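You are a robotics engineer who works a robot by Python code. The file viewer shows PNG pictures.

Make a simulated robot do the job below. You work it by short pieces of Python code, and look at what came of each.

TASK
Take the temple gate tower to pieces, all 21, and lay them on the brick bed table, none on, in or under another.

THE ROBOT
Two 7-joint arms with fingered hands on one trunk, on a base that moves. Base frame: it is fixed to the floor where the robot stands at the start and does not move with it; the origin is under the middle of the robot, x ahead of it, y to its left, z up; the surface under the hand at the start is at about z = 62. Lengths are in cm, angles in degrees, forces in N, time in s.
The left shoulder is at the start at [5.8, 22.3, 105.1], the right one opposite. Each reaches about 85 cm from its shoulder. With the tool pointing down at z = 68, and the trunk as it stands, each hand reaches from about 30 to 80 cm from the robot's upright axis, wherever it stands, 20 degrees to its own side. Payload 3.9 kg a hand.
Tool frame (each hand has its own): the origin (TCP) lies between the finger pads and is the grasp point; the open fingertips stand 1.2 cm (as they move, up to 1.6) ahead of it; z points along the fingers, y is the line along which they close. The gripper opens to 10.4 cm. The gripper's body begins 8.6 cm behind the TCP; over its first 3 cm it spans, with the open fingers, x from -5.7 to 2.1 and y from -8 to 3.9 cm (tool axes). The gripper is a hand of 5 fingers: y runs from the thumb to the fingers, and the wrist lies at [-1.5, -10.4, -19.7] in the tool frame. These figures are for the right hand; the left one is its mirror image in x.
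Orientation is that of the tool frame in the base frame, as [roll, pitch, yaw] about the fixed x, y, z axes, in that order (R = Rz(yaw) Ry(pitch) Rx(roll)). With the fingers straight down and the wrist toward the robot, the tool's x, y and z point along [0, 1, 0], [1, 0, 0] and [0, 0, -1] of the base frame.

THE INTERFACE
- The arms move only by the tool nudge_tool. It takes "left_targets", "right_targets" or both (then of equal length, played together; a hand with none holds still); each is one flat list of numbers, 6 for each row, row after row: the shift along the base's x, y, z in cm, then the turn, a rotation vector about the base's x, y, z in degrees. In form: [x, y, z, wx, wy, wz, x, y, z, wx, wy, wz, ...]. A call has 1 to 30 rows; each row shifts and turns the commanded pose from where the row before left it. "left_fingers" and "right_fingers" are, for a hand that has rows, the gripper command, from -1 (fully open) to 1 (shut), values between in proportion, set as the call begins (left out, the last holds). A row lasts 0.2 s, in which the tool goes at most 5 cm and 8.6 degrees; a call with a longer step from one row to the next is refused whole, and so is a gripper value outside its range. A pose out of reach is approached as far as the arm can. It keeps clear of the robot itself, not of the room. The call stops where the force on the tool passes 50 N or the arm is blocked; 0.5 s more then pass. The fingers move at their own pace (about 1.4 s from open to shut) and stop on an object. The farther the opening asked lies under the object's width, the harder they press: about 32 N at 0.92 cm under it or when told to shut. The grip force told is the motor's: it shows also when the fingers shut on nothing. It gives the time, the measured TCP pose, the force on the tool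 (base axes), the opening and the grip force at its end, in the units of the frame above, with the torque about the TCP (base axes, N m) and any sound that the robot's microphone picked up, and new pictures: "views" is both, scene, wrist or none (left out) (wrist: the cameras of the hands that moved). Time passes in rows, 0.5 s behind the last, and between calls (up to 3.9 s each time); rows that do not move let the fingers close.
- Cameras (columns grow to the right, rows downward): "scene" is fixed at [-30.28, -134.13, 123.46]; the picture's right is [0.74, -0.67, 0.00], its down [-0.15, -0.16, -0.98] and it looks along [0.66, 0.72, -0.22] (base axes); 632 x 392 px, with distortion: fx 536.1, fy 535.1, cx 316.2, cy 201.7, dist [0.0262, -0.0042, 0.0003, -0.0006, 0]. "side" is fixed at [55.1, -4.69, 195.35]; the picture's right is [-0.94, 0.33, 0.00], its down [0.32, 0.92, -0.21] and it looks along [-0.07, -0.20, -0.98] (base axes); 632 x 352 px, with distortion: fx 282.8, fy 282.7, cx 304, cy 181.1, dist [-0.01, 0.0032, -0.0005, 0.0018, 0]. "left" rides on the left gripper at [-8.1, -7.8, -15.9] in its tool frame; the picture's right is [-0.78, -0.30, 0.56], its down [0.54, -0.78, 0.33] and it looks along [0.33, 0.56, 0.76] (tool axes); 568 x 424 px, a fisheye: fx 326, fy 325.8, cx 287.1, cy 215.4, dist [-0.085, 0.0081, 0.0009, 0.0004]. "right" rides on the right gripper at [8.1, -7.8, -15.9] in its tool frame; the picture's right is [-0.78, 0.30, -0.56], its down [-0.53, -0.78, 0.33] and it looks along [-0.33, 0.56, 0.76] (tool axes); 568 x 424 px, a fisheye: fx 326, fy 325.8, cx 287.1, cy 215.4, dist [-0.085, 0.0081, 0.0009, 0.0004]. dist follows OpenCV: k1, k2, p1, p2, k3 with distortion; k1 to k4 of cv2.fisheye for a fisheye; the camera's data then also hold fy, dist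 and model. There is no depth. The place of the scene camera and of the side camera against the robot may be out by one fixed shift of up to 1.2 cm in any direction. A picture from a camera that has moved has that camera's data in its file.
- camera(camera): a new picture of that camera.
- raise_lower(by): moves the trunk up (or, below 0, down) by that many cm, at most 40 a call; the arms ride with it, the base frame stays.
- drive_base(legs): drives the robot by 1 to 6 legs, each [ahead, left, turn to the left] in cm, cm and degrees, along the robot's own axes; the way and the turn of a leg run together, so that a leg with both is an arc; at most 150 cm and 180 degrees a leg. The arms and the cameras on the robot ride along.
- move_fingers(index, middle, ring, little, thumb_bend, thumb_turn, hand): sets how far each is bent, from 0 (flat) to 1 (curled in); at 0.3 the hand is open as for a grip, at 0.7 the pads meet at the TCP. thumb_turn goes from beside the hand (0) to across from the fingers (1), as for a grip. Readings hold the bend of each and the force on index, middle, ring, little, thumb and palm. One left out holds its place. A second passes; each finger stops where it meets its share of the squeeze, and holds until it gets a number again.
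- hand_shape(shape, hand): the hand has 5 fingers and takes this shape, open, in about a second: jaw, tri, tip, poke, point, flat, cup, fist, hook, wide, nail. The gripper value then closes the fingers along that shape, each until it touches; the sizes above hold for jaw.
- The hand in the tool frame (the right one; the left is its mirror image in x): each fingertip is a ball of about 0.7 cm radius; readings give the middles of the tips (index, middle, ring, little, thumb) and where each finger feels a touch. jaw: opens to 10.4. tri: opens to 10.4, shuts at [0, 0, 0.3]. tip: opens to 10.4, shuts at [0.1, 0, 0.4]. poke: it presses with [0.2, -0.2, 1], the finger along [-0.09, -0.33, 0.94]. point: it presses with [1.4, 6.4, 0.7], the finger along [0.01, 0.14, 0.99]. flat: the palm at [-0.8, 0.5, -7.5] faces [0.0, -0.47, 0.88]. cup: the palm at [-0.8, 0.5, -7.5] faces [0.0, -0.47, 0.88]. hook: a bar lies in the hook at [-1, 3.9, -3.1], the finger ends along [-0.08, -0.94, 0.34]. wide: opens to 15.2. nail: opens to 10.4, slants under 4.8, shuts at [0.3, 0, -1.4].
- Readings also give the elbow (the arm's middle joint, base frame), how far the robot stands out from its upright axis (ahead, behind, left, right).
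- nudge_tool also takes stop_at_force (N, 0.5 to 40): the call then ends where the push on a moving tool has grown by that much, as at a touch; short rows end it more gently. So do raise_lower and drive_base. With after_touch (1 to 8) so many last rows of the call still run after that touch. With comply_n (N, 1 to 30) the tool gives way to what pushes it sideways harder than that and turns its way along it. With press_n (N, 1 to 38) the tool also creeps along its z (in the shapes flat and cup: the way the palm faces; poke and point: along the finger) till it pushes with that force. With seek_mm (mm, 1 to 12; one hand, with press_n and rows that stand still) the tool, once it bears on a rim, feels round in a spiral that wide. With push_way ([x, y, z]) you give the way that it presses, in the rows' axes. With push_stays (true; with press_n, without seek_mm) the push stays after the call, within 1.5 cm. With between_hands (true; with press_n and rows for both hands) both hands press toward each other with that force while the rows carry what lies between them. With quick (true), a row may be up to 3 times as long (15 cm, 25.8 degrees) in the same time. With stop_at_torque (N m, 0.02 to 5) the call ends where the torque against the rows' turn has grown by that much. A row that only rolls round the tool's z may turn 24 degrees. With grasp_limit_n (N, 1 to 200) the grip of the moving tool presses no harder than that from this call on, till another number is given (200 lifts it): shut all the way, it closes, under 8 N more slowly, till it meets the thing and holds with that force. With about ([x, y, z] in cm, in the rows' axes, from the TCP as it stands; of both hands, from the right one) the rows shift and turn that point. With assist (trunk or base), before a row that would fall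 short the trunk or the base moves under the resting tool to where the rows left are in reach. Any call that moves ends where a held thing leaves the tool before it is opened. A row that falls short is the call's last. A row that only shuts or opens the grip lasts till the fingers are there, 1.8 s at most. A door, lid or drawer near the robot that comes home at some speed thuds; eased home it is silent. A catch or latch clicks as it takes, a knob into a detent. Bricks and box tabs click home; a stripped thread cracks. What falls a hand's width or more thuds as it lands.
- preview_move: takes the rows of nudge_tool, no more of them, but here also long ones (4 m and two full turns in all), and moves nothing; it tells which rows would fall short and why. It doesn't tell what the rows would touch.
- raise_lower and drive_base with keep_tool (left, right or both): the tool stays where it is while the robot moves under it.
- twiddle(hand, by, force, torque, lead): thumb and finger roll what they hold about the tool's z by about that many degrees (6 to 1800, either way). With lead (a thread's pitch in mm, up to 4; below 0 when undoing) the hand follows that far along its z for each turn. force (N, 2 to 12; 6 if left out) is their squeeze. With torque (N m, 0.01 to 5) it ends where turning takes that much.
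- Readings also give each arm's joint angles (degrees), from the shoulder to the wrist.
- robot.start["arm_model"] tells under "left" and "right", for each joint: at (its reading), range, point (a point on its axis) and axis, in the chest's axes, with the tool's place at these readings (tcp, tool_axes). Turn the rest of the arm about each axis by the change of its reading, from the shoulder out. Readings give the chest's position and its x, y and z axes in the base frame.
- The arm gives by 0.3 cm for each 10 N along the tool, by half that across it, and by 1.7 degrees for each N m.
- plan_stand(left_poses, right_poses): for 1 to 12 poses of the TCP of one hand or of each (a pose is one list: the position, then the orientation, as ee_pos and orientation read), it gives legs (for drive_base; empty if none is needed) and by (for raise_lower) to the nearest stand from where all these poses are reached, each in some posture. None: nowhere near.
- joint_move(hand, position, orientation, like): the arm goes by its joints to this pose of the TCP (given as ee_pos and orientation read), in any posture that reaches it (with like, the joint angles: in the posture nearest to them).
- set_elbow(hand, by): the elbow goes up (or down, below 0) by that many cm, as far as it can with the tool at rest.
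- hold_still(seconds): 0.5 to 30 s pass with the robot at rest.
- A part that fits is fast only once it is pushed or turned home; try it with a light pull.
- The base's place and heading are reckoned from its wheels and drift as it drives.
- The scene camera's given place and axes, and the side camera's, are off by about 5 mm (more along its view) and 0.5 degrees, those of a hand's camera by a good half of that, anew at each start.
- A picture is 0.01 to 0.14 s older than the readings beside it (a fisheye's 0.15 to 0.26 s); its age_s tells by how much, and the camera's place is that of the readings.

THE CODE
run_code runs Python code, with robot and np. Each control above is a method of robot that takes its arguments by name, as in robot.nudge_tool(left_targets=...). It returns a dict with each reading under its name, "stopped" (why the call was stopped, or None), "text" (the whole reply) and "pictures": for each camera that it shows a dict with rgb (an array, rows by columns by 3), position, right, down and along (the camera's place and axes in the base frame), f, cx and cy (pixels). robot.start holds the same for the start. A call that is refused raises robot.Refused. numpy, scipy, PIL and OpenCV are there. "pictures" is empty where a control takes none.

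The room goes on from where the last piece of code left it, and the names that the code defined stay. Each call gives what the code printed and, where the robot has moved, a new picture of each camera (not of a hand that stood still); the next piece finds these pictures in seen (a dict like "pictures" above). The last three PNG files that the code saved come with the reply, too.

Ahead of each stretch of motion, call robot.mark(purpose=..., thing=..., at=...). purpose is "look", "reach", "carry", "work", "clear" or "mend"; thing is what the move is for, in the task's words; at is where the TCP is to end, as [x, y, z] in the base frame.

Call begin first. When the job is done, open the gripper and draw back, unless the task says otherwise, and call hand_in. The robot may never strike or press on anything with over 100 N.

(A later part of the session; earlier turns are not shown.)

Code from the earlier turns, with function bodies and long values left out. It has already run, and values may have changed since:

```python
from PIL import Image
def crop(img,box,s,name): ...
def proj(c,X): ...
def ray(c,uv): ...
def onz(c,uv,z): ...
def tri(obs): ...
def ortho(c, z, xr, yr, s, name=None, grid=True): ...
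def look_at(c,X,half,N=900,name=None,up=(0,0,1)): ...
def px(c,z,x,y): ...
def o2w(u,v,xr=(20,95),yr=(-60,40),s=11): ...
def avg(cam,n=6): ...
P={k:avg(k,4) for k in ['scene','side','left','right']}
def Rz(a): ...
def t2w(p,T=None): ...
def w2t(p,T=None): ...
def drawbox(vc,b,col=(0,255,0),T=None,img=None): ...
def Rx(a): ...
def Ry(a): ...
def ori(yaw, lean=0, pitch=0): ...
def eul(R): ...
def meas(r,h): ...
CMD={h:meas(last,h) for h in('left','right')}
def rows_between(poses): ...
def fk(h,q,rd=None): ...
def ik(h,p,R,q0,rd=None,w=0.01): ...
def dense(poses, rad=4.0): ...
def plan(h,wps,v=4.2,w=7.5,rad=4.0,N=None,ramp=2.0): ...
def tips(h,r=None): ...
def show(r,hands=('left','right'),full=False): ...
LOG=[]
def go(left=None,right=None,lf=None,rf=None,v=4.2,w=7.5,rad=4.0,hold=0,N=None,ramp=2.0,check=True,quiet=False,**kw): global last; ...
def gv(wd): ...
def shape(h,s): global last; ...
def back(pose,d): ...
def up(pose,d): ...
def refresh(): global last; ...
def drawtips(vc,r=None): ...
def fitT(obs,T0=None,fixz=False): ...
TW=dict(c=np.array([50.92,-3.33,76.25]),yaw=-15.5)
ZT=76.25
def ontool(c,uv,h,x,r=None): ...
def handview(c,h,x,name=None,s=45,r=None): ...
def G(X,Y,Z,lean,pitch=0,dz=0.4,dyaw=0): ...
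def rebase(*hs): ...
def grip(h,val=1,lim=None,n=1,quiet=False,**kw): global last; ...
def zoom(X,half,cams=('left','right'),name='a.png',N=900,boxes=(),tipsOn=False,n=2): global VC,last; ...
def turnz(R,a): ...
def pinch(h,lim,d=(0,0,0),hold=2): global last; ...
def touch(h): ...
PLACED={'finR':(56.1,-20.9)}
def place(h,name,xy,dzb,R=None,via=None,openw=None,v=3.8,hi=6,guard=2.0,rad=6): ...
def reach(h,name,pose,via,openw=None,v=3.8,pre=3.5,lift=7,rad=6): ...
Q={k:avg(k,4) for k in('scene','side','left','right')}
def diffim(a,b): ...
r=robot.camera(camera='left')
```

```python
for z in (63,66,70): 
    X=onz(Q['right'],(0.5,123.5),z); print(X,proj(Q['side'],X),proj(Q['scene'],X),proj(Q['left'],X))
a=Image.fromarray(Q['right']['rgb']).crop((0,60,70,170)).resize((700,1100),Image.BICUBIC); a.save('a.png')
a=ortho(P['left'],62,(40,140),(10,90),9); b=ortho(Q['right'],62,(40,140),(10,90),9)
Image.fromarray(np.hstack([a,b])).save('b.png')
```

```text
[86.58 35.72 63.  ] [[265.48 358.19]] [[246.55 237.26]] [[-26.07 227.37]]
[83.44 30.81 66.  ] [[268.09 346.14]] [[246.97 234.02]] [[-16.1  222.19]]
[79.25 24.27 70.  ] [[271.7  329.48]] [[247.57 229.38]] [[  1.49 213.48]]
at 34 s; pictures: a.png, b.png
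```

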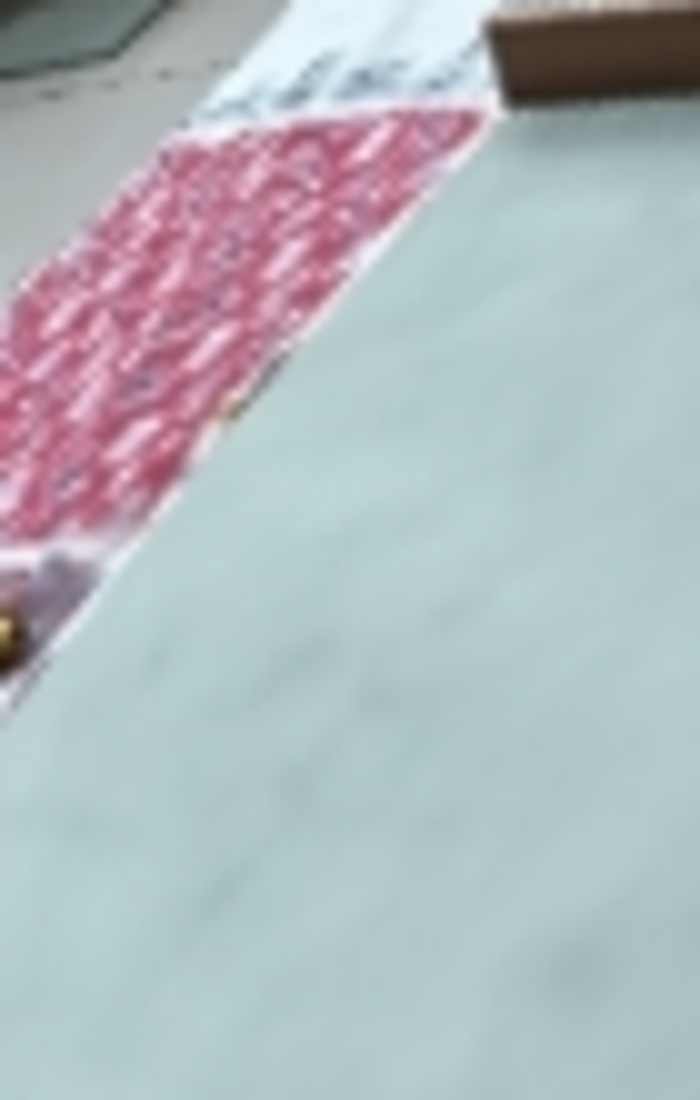

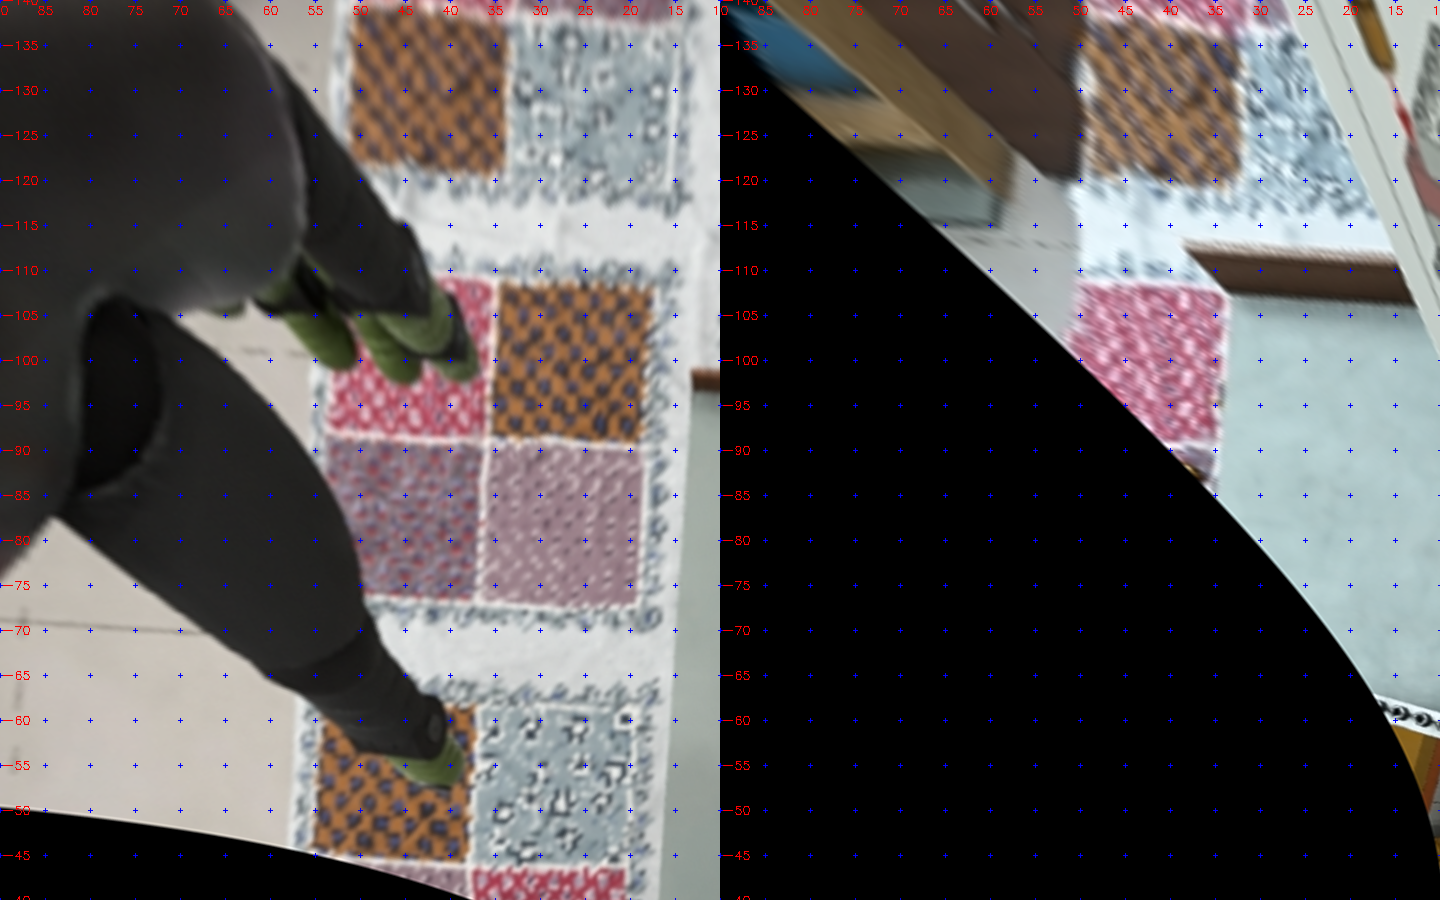

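```python
rebase('right')
OG=G(0.05,0,12.6,-22)
r=reach('right','orange ridge brick',OG,[(t2w([0,-7,18.5]),OG[1])],openw=5.6,lift=4)
zoom(t2w([0,0,12]),5.5,tipsOn=True,boxes=('orange',))
```

```text
R p [50.96 -3.32 89.29] T [ 0.04  0.02 13.04] err [0.03 0.17 0.07] [ 0.3  0.1 -0. ] F [0.3, -0.2, -0.1] M [0.03, 0.02, -0.01] w 5.5 g 0.0 ff [0.0, 0.0, 0.1, 0.0, 0.0, 0.0]
R p [50.96 -3.32 89.29] T [ 0.04  0.02 13.04] err [0.03 0.17 0.07] [ 0.3  0.1 -0. ] F [0.3, -0.2, -0.1] M [0.03, 0.02, -0.01] w 5.5 g 0.0 ff [0.0, 0.0, 0.1, 0.0, 0.0, 0.0]
   tipsT [[3.47, 0.19, 12.64], [-0.37, -2.55, 17.12], [-0.68, -4.42, 17.28], [-0.8, -5.7, 17.43], [-3.62, 0.12, 12.74]] q [89.2, 32.5, -74.2, 119.4, -133.1, 89.3, -76.2]
at 37 s; pictures: scene, right, side, a.png
```

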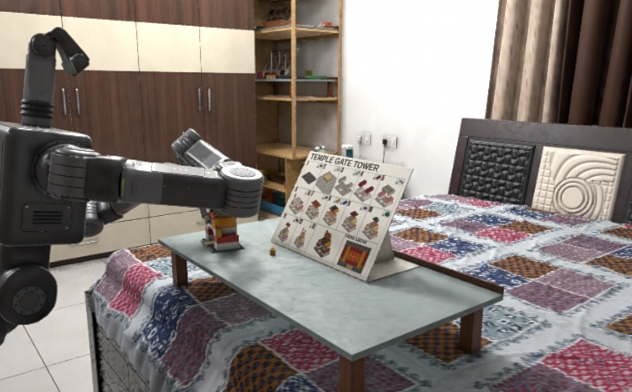

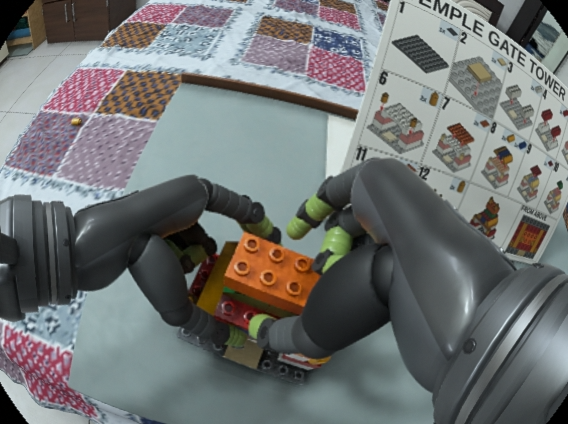

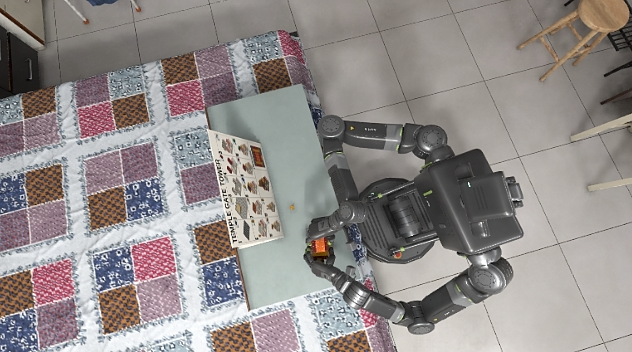

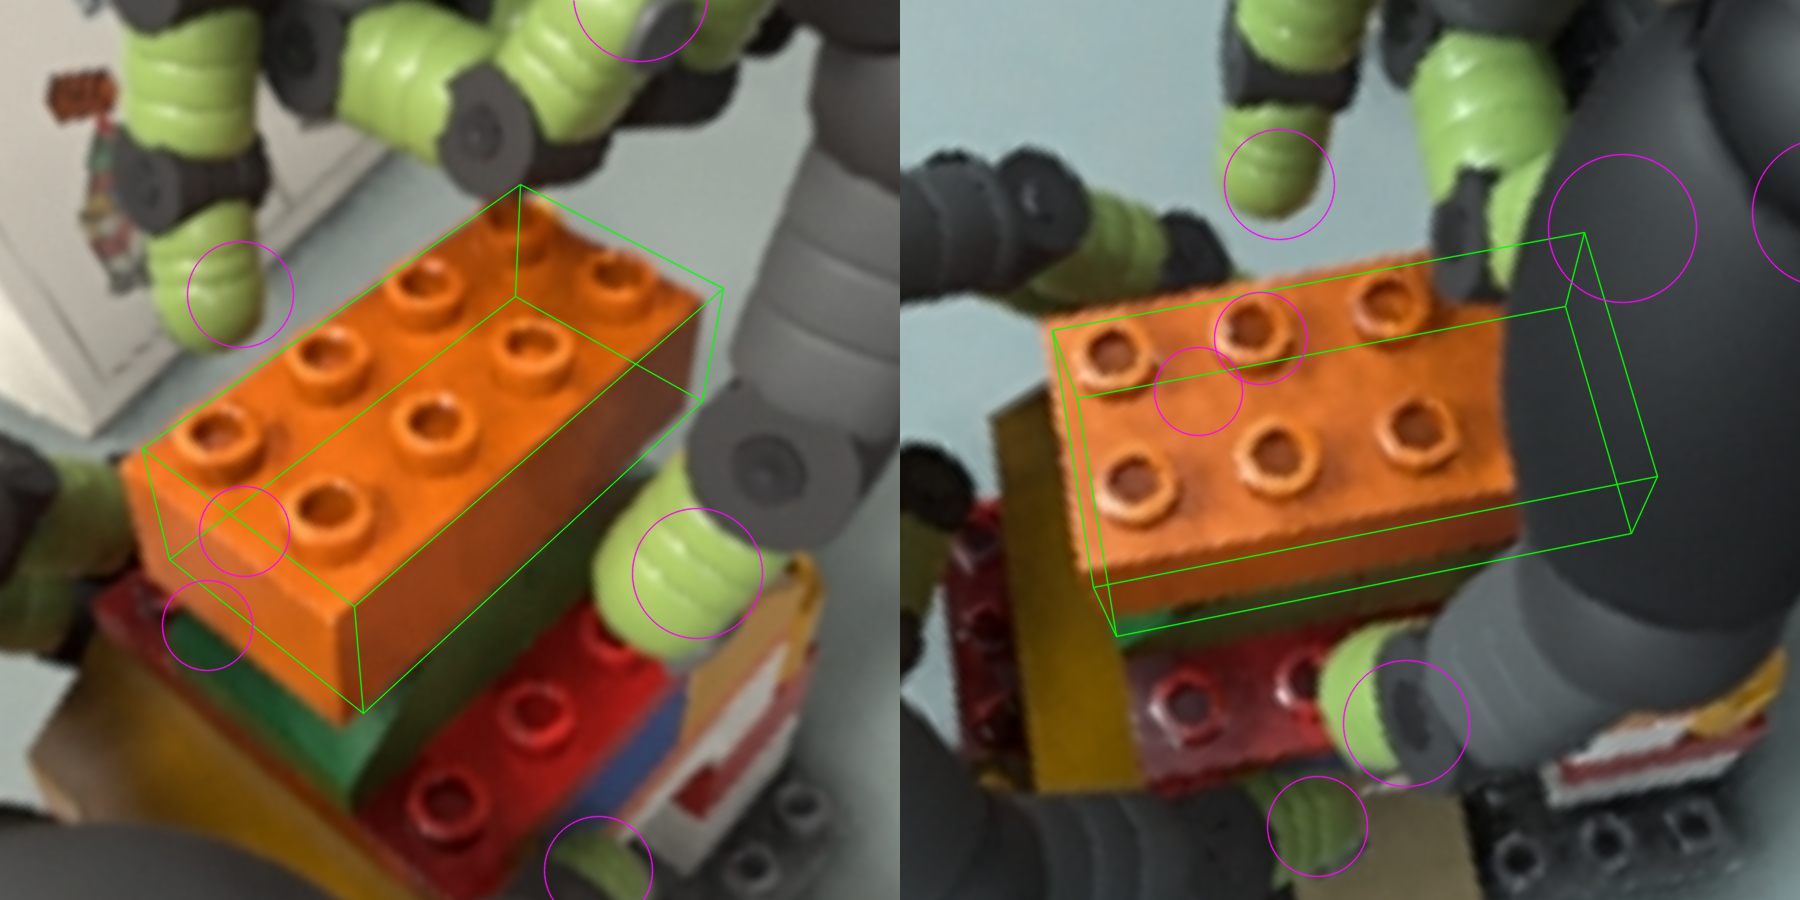

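```python
FIN=[(seen['right'],(75.5,122))]; print(onz(seen['right'],(75.5,122),62.8))
r=pinch('right',22,hold=5)
robot.mark(purpose='work',thing='orange ridge brick',at=(CMD['right'][0]+[0,0,1.8]).tolist())
z0=CMD['right'][0].copy()
for i in range(3):
    r=go(right=[(z0+[0,0,1.8],CMD['right'][1])],v=0.25,ramp=0.5,stop_at_force=7)
    show(r,('left',)); touch('right')
    if not r['stopped'] or 'heard' in r: break
zoom(t2w([0,0,12]),5.5)
```

```text
[87.36 38.01 62.8 ]
R p [51.11 -3.35 89.22] T [ 0.19  0.03 12.97] err [ 0.18  0.14 -0.  ] [ 0.3  0.4 -0.3] F [-1.1, -2.0, 0.8] M [0.01, 0.08, -0.15] w 2.61 g 21.8 ff [19.4, 0.1, 0.0, 0.2, 19.8, 0.1]
   tipsT [[2.13, 0.67, 12.83], [-0.11, -2.89, 18.02], [-0.39, -4.7, 18.04], [-0.38, -5.97, 18.06], [-1.93, 0.32, 12.73]] q [89.2, 32.5, -74.2, 119.4, -133.0, 89.6, -76.0]
   touchT [[1.7, 0.65, 12.79], None, None, None, [-1.5, 0.31, 12.72]] t 39.8
STOPPED: stopped in row 5 (right hand): the force on the tool changed by as much as was asked; the commanded pose now lies on the row's line, as far along as the tool got
heard pop, pop
R p [50.91 -3.4  89.6 ] T [ 0.01 -0.07 13.35] err [0. 0. 0.] [0. 0. 0.] F [-0.5, -0.8, -1.7] M [-0.04, -0.04, -0.06] w 2.52 g 21.6 ff [20.4, 0.1, 0.0, 0.1, 20.8, 0.0]
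STOPPED: stopped in row 5 (right hand): the force on the tool changed by as much as was asked; the commanded pose now lies on the row's line, as far along as the tool got
heard pop, pop
L p [51.53 -1.87 84.24] T [0.2  1.57 7.99] err [ 0.19 -0.04  0.18] [-0.5  0.   0.5] F [0.3, 0.3, 0.6] M [0.0, 0.09, 0.06] w 5.13 g 25.3 ff [13.4, 11.6, 0.0, 0.0, 24.6, 0.0]
   touchT [[1.59, 0.51, 13.11], None, None, None, [-1.63, 0.35, 13.21]] t 41.3
at 41 s; pictures: scene, right, side, a.png
```

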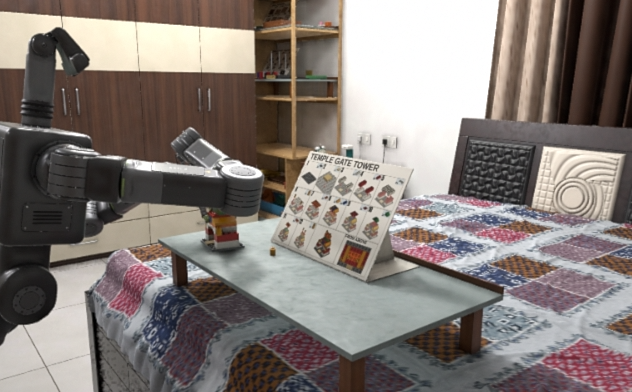

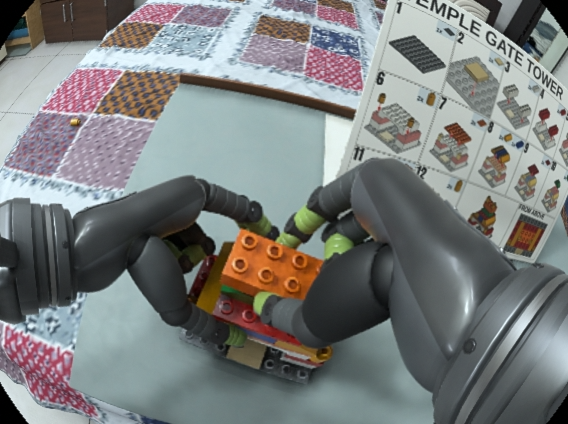

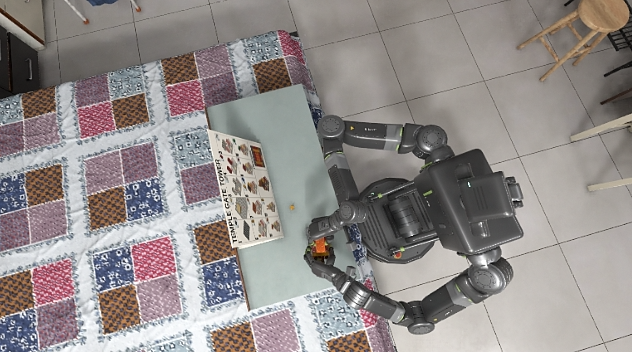

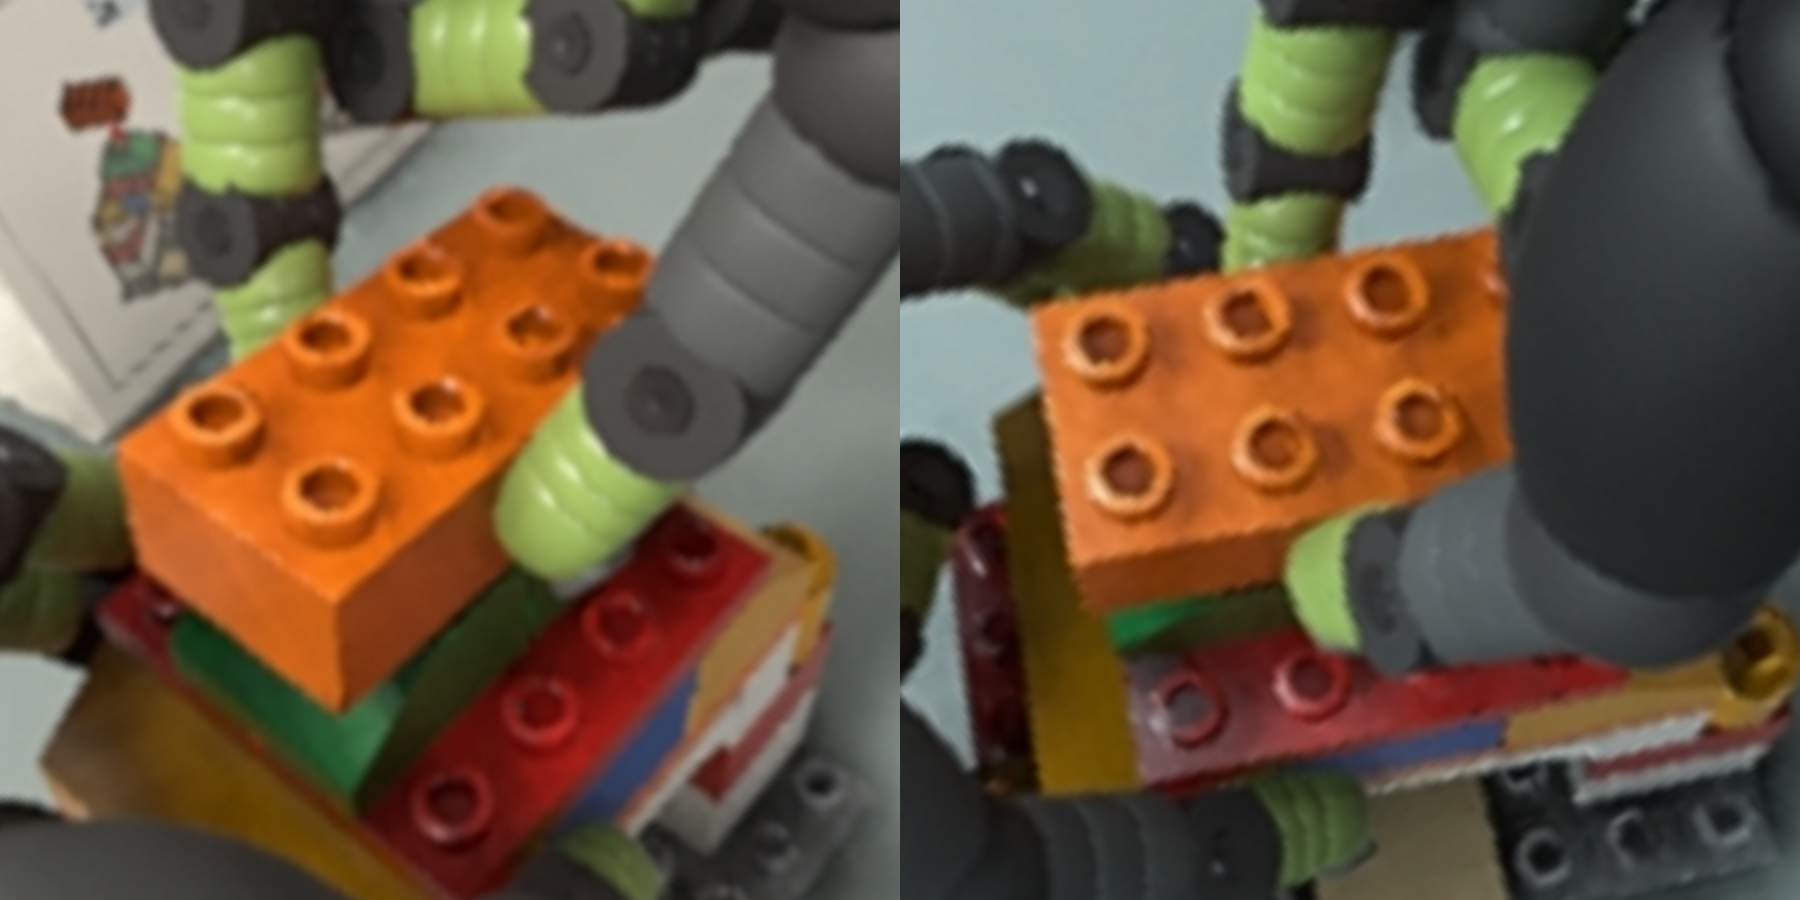

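```python
r=go(right=[up(CMD['right'],2.5)],v=0.8,ramp=1.5,grasp_limit_n=10)
show(r,full=True); touch('right')
zoom(t2w([0,0,12]),5.5)
```

```text
R p [50.79 -3.44 92.06] T [-0.1  -0.14 15.81] err [-0.12 -0.04 -0.04] [-0.   0.   0.7] F [-0.2, 0.7, -0.8] M [0.02, 0.0, -0.02] w 2.52 g 10.2 ff [9.5, 0.1, 0.0, 0.0, 9.6, 0.1]
L p [51.53 -1.9  84.19] T [0.21 1.54 7.94] err [ 0.19 -0.07  0.13] [-0.4  0.   0.5] F [0.7, -1.4, -2.0] M [-0.03, 0.0, 0.0] w 5.1 g 24.5 ff [13.2, 11.3, 0.1, 0.0, 24.6, 0.0]
   tipsT [[3.55, 0.67, 8.36], [3.49, 1.92, 6.94], [-0.24, 8.2, 10.31], [-0.48, 9.34, 9.54], [-3.55, 1.3, 7.64]] q [46.7, 23.7, -34.7, 106.3, 59.6, -62.6, 48.4]
R p [50.79 -3.44 92.06] T [-0.1  -0.14 15.81] err [-0.12 -0.04 -0.04] [-0.   0.   0.7] F [-0.2, 0.7, -0.8] M [0.02, 0.0, -0.02] w 2.52 g 10.2 ff [9.5, 0.1, 0.0, 0.0, 9.6, 0.1]
   tipsT [[1.81, -0.04, 15.47], [-0.24, -3.04, 20.93], [-0.42, -4.95, 20.88], [-0.49, -6.27, 21.02], [-2.29, 0.33, 15.62]] q [92.3, 32.0, -71.9, 119.0, -128.8, 91.6, -77.3]
   touchT [[1.38, -0.04, 15.45], None, None, None, [-1.66, 0.21, 15.7]] t 42.9
at 43 s; pictures: scene, right, side, a.png
```

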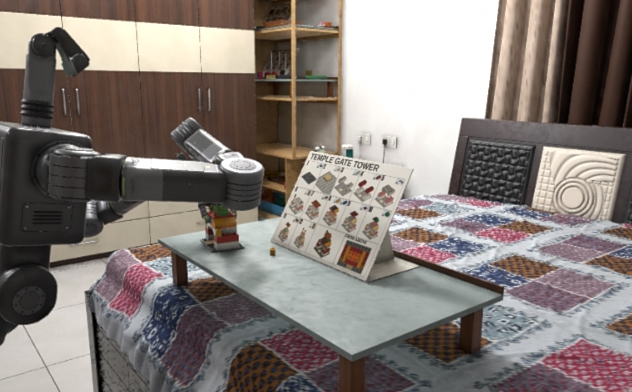

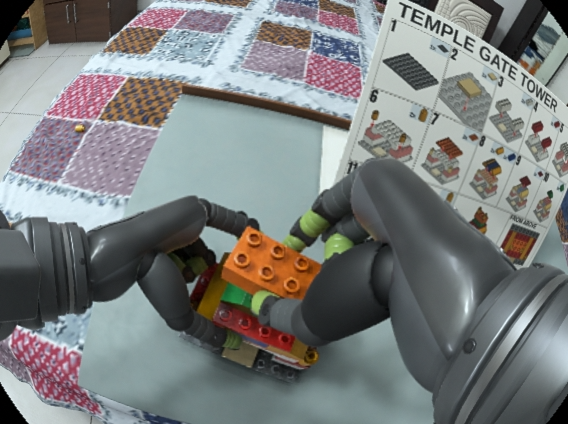

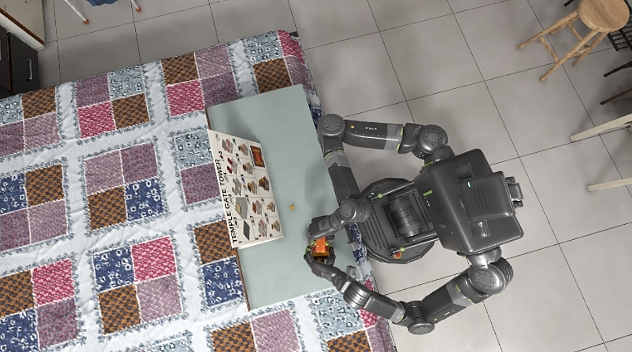

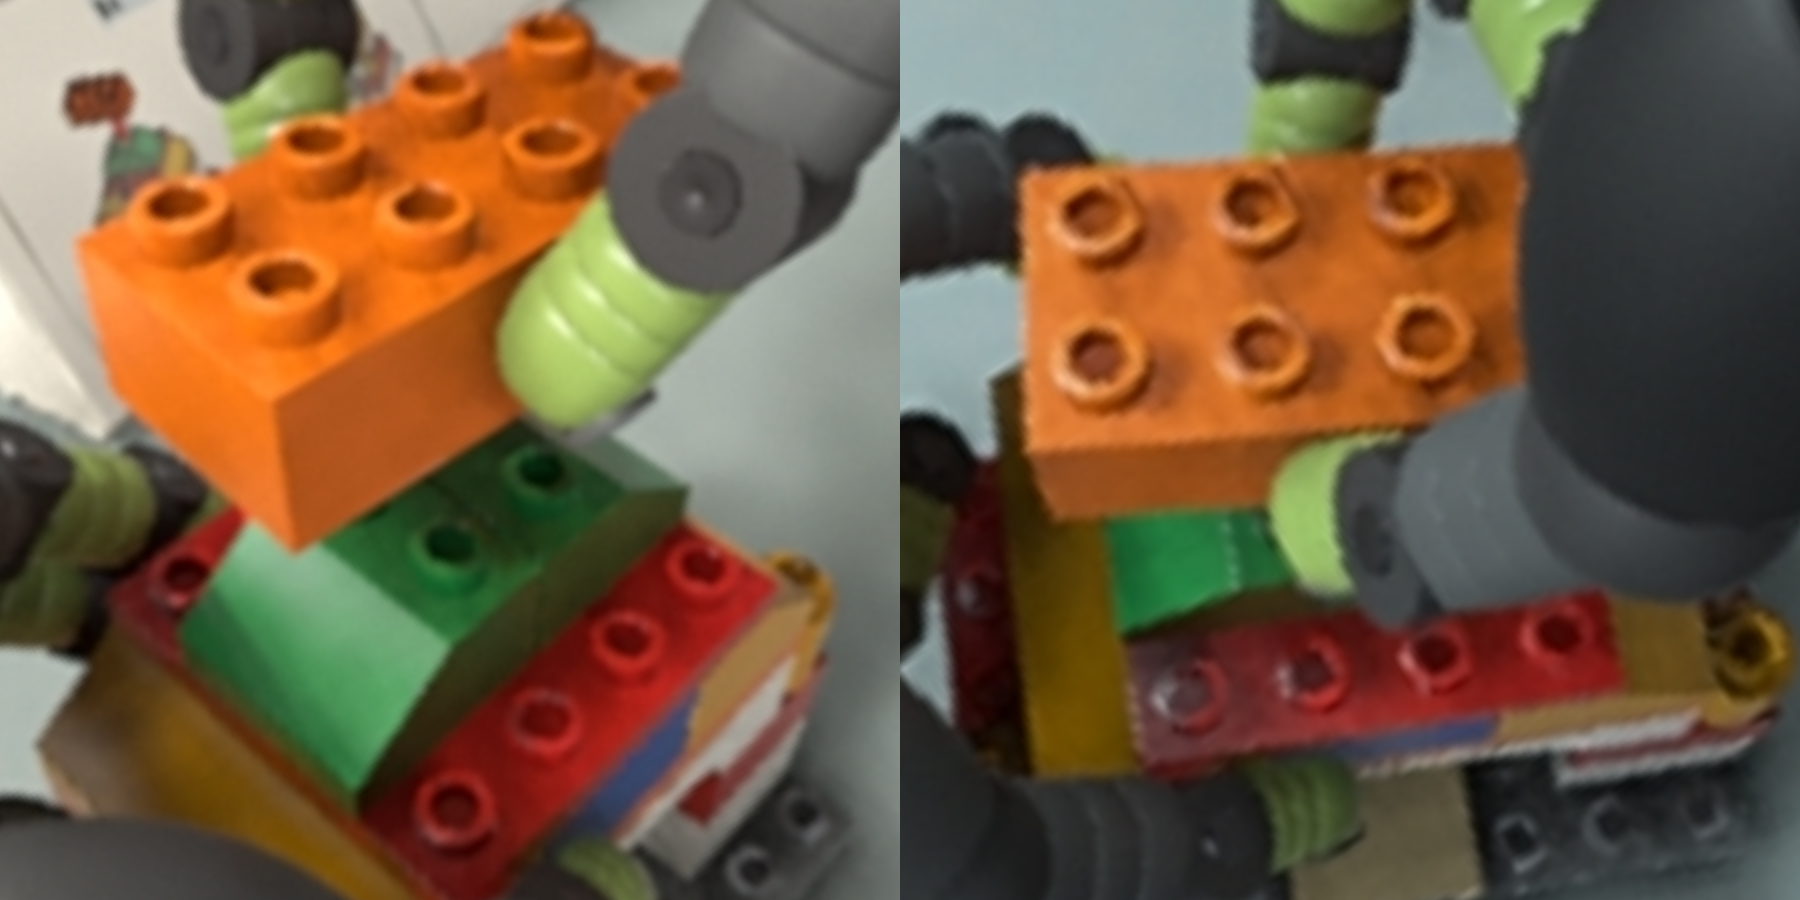

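```python
Rp=CMD['right'][1]
place('right','orange ridge brick',(55.5,-32),1.45,via=[(t2w([0,-6,16.5]),Rp)],openw=4.8)
GR=G(0.1,-1.1,11.1,-22)
r=reach('right','right green slope',GR,[(t2w([0,-7,16]),GR[1])],lift=6)
zoom(t2w([0,0,11]),5,tipsOn=True,boxes=('green',))
```

```text
R p [ 55.36 -32.03  78.25] T [ 11.95 -26.47   2.  ] err [-0.14 -0.03 -0.25] [-0.   0.   0.7] F [0.7, 0.0, -0.7] M [-0.04, 0.0, 0.02] w 2.52 g 10.1 ff [9.3, 0.1, 0.1, 0.0, 9.2, 0.0]
STOPPED: stopped in row 6 (right hand): the force on the tool changed by as much as was asked; the commanded pose now lies on the row's line, as far along as the tool got
R p [ 55.53 -32.14  77.83] T [ 12.14 -26.53   1.58] err [0. 0. 0.] [0. 0. 0.] F [-0.6, 0.1, 1.2] M [0.0, -0.02, 0.0] w 2.53 g 9.8 ff [9.4, 0.0, 0.0, 0.0, 9.7, 0.0]
touch at 0.12999999999999545 above the expected
R p [50.77 -4.35 87.71] T [ 0.13 -1.02 11.46] err [ 0.09  0.21 -0.01] [-0.2  0.1  0.3] F [0.0, 0.4, -0.5] M [0.0, 0.01, 0.02] w 4.74 g 0.1 ff [0.1, 0.1, 0.1, 0.0, 0.0, 0.1]
R p [50.77 -4.35 87.71] T [ 0.13 -1.02 11.46] err [ 0.09  0.21 -0.01] [-0.2  0.1  0.3] F [0.0, 0.4, -0.5] M [0.0, 0.01, 0.02] w 4.74 g 0.1 ff [0.1, 0.1, 0.1, 0.0, 0.0, 0.1]
   tipsT [[3.2, -0.81, 11.11], [-0.28, -3.64, 15.47], [-0.56, -5.45, 15.82], [-0.66, -6.69, 15.87], [-3.02, -0.89, 11.16]] q [85.3, 34.3, -73.1, 121.0, -135.9, 89.2, -77.6]
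at 53 s; pictures: scene, right, side, a.png
```

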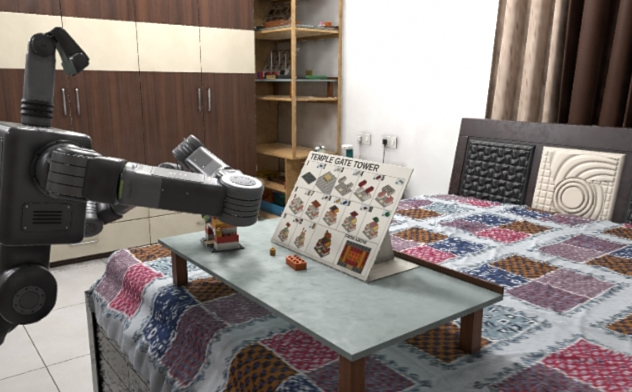

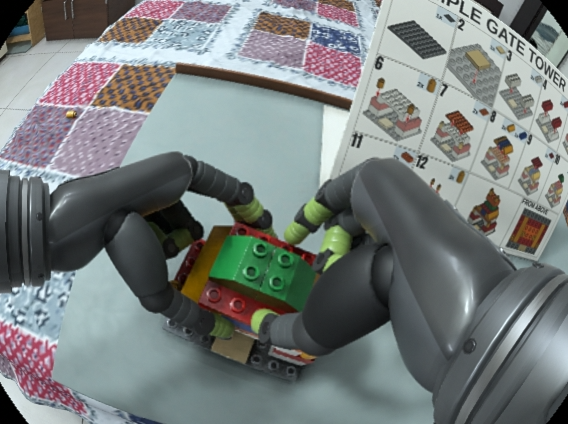

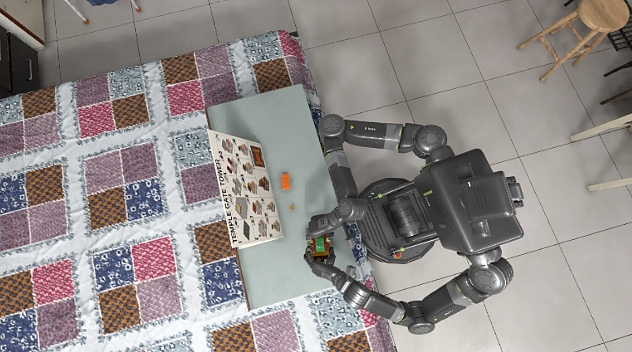

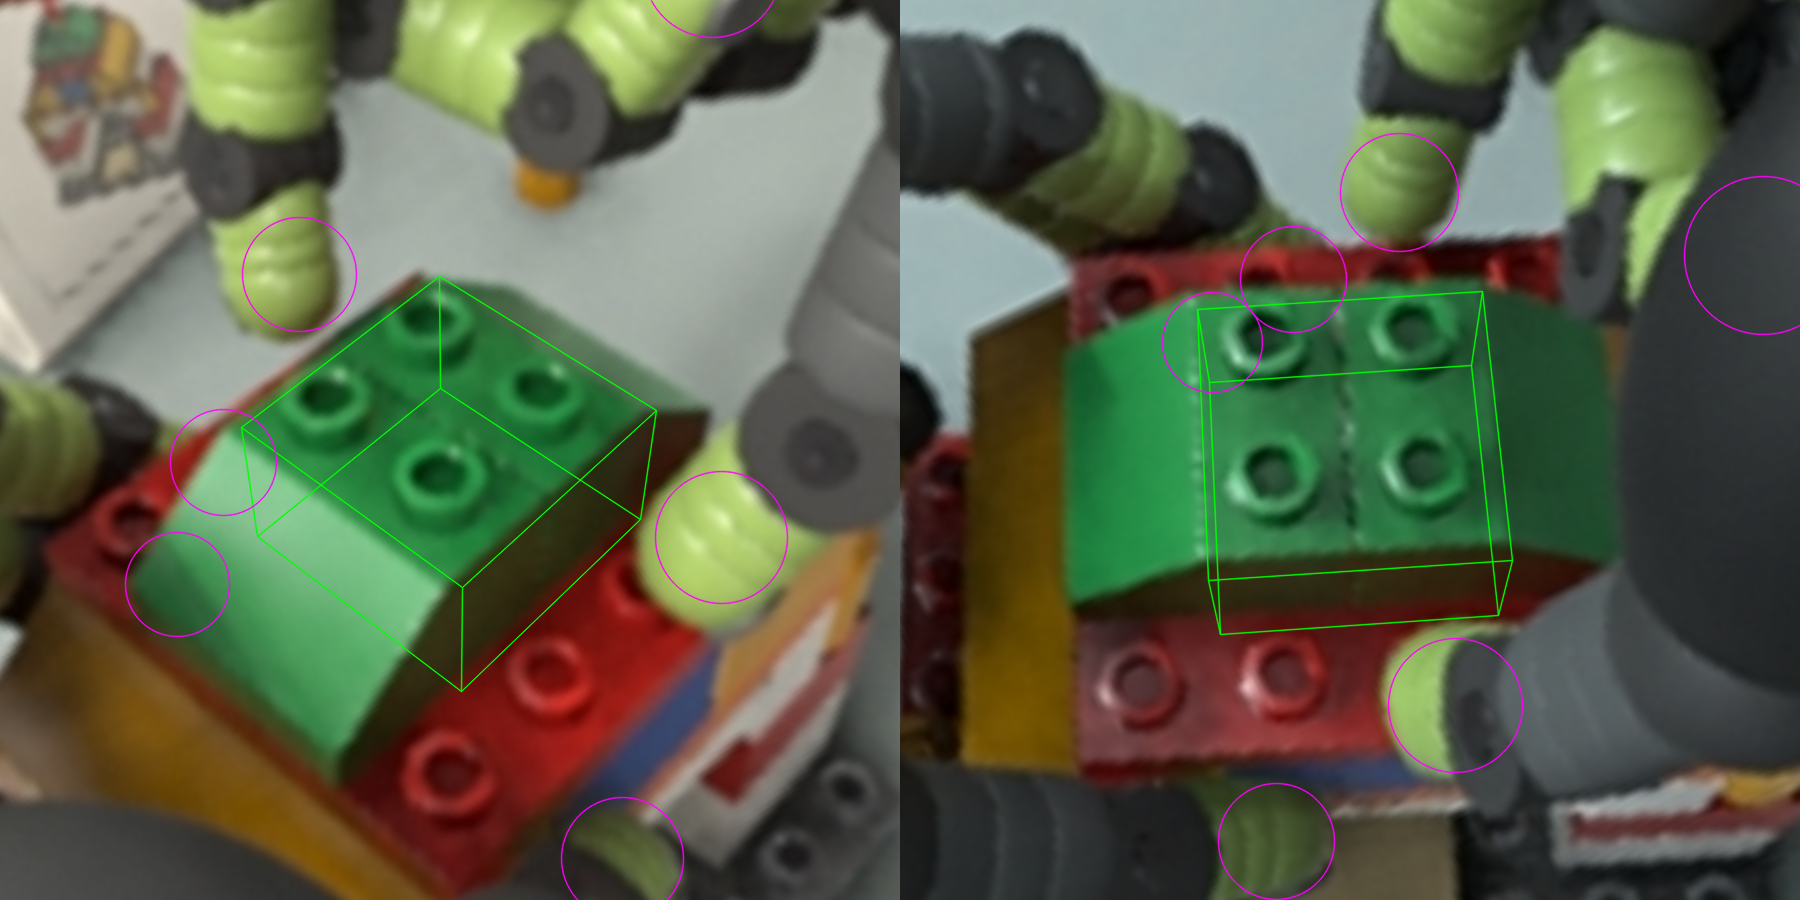

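```python
TW['c']=t2w([0.12,0,0])
def dT(d): return Rz(TW['yaw'])@np.array(d,float)
def pull(h,name,H=1.6,guard=18,v=0.3,d=(0,0,0)):
    tgt=CMD[h][0]+dT(d)+[0,0,H]
    robot.mark(purpose='work',thing=name,at=tgt.tolist())
    r=go(**{h:[(tgt,CMD[h][1])]},v=v,ramp=0.7,stop_at_force=guard)
    show(r,('left' if h=='right' else 'right',)); touch(h); return r
r=pinch('right',18,dT([0,-0.35,-0.08]),hold=5)
r=pull('right','right green slope',1.8)
zoom(t2w([0,0,11]),5)
```

```text
R p [50.76 -4.7  87.55] T [ 0.09 -1.36 11.3 ] err [ 0.17  0.2  -0.09] [-0.2  0.1  0.3] F [-1.2, -0.7, 1.7] M [0.02, 0.04, -0.01] w 2.75 g 10.8 ff [7.7, 0.1, 0.0, 0.0, 9.3, 0.1]
   tipsT [[1.96, -1.17, 10.96], [-0.3, -4.25, 15.95], [-0.5, -5.98, 16.02], [-0.56, -7.16, 16.17], [-2.22, -1.25, 11.02]] q [85.2, 34.8, -73.1, 121.2, -135.8, 88.9, -77.8]
   touchT [[1.47, -1.21, 10.85], None, None, None, [-1.68, -1.22, 10.94]] t 54.8
heard pop
R p [50.48 -4.72 89.49] T [-0.17 -1.46 13.24] err [-0.11  0.18  0.05] [-0.2  0.1  0.3] F [0.1, 0.6, 0.1] M [0.0, 0.03, 0.0] w 2.47 g 18.2 ff [16.6, 0.0, 0.1, 0.1, 16.6, 0.0]
heard pop
L p [51.39 -1.99 84.19] T [-0.03  1.42  7.94] err [ 0.05 -0.16  0.13] [-0.4 -0.1  0.5] F [0.0, 0.7, -0.8] M [0.02, 0.0, 0.0] w 5.08 g 25.2 ff [12.8, 12.0, 0.0, 0.0, 24.8, 0.1]
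   touchT [[1.32, -1.42, 12.89], None, None, None, [-1.93, -1.4, 12.96]] t 57.2
at 57 s; pictures: scene, right, side, a.png
```

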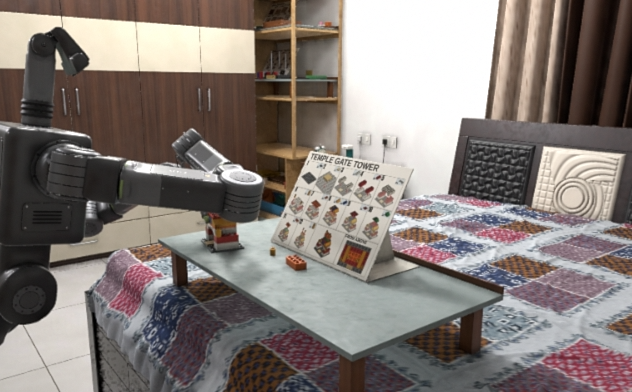

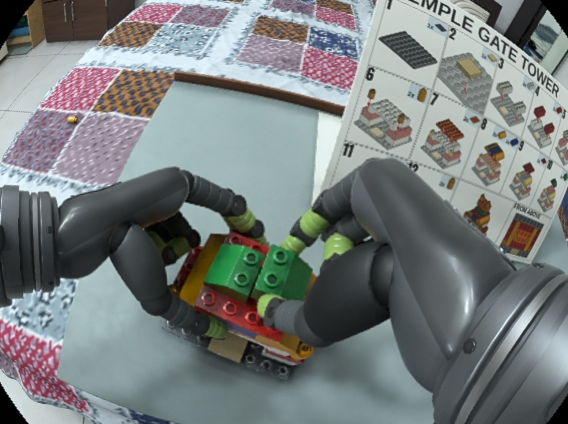

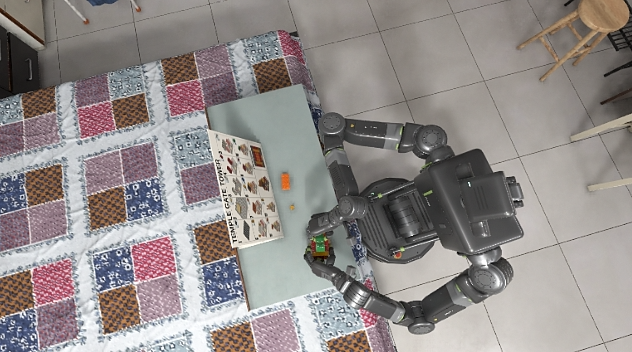

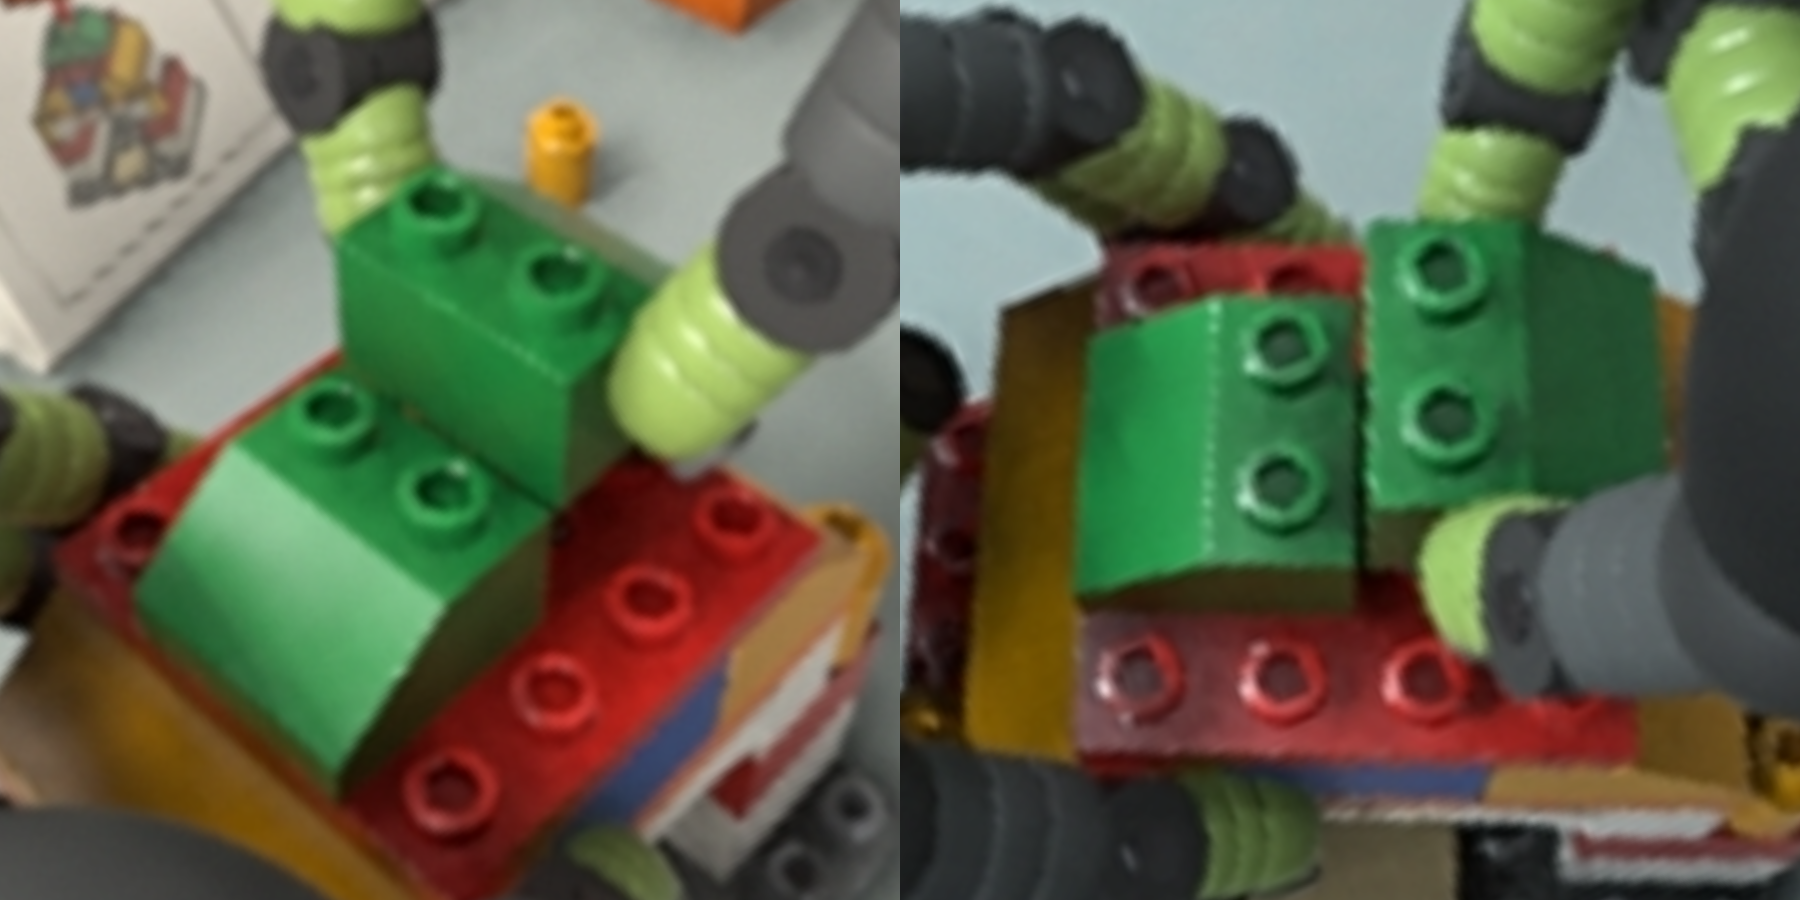

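```python
def place(h,name,xy,dzb,R=None,via=None,openw=None,v=3.8,hi=6,guard=2.0,rad=6,lim=10,above=0.8):
    R=CMD[h][1] if R is None else R
    tgt=np.array([xy[0],xy[1],ZT+dzb])
    robot.mark(purpose='carry',thing=name,at=tgt.tolist())
    wps=(via or [])+[(tgt+[0,0,hi],R),(tgt+[0,0,above],R)]
    r=go(**{h:wps},rad=rad,v=v,ramp=2.5,grasp_limit_n=lim)
    if r['stopped']: raise RuntimeError('stopped')
    rebase(h)
    r=go(**{h:[(np.r_[CMD[h][0][:2],tgt[2]-0.8],CMD[h][1])]},v=0.2,ramp=0.5,stop_at_force=guard,quiet=True,check=False)
    if not r['stopped']: show(r,(h,)); raise RuntimeError('no touch')
    print('touch at',r[h+'_ee_pos'][2]-tgt[2],'above the expected')
    PLACED[name]=tuple(xy)
    if openw:
        robot.mark(purpose='clear',thing=name,at=CMD[h][0].tolist())
        grip(h,gv(openw),quiet=True)
    return r
Rp=CMD['right'][1]
place('right','right green slope',(55,-39.5),1.75,via=[(t2w([0,-6,14.5]),Rp)],openw=4.5)
GL=G(-0.05,0.95,11.05,-27)
r=reach('right','left green slope',GL,[(t2w([0,-7,15.5]),GL[1])],lift=6,pre=3)
zoom(t2w([0,0,11]),5,tipsOn=True,boxes=('green',))
```

```text
R p [ 55.01 -39.79  78.8 ] T [ 13.56 -34.04   2.55] err [ 0.01 -0.29  0.  ] [-0.2 -0.1 -0.2] F [0.3, -0.1, -0.2] M [-0.01, 0.03, -0.02] w 2.67 g 10.0 ff [9.0, 0.0, 0.0, 0.0, 9.0, 0.0]
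STOPPED: stopped in row 7 (right hand): the force on the tool changed by as much as was asked; the commanded pose now lies on the row's line, as far along as the tool got
R p [ 54.98 -39.45  78.  ] T [ 13.44 -33.72   1.75] err [0. 0. 0.] [0. 0. 0.] F [-0.2, 0.6, 0.4] M [0.0, 0.0, 0.01] w 2.81 g 10.2 ff [9.2, 0.0, 0.1, 0.0, 9.5, 0.0]
touch at 0.0 above the expected
R p [51.26 -2.48 87.53] T [-0.02  0.91 11.28] err [ 0.07  0.13 -0.13] [ 0.1 -0.   0.1] F [0.4, 0.7, 1.5] M [0.01, 0.04, -0.04] w 4.49 g 0.1 ff [0.1, 0.0, 0.0, 0.0, 1.0, 0.0]
R p [51.26 -2.48 87.53] T [-0.02  0.91 11.28] err [ 0.07  0.13 -0.13] [ 0.1 -0.   0.1] F [0.4, 0.7, 1.5] M [0.01, 0.04, -0.04] w 4.49 g 0.1 ff [0.1, 0.0, 0.0, 0.0, 1.0, 0.0]
   tipsT [[2.88, 1.13, 10.91], [-0.38, -2.06, 15.02], [-0.71, -3.88, 14.99], [-0.78, -5.14, 15.14], [-2.99, 1.03, 11.03]] q [81.4, 33.0, -70.8, 120.4, -139.8, 86.1, -76.0]
at 69 s; pictures: scene, right, side, a.png
```

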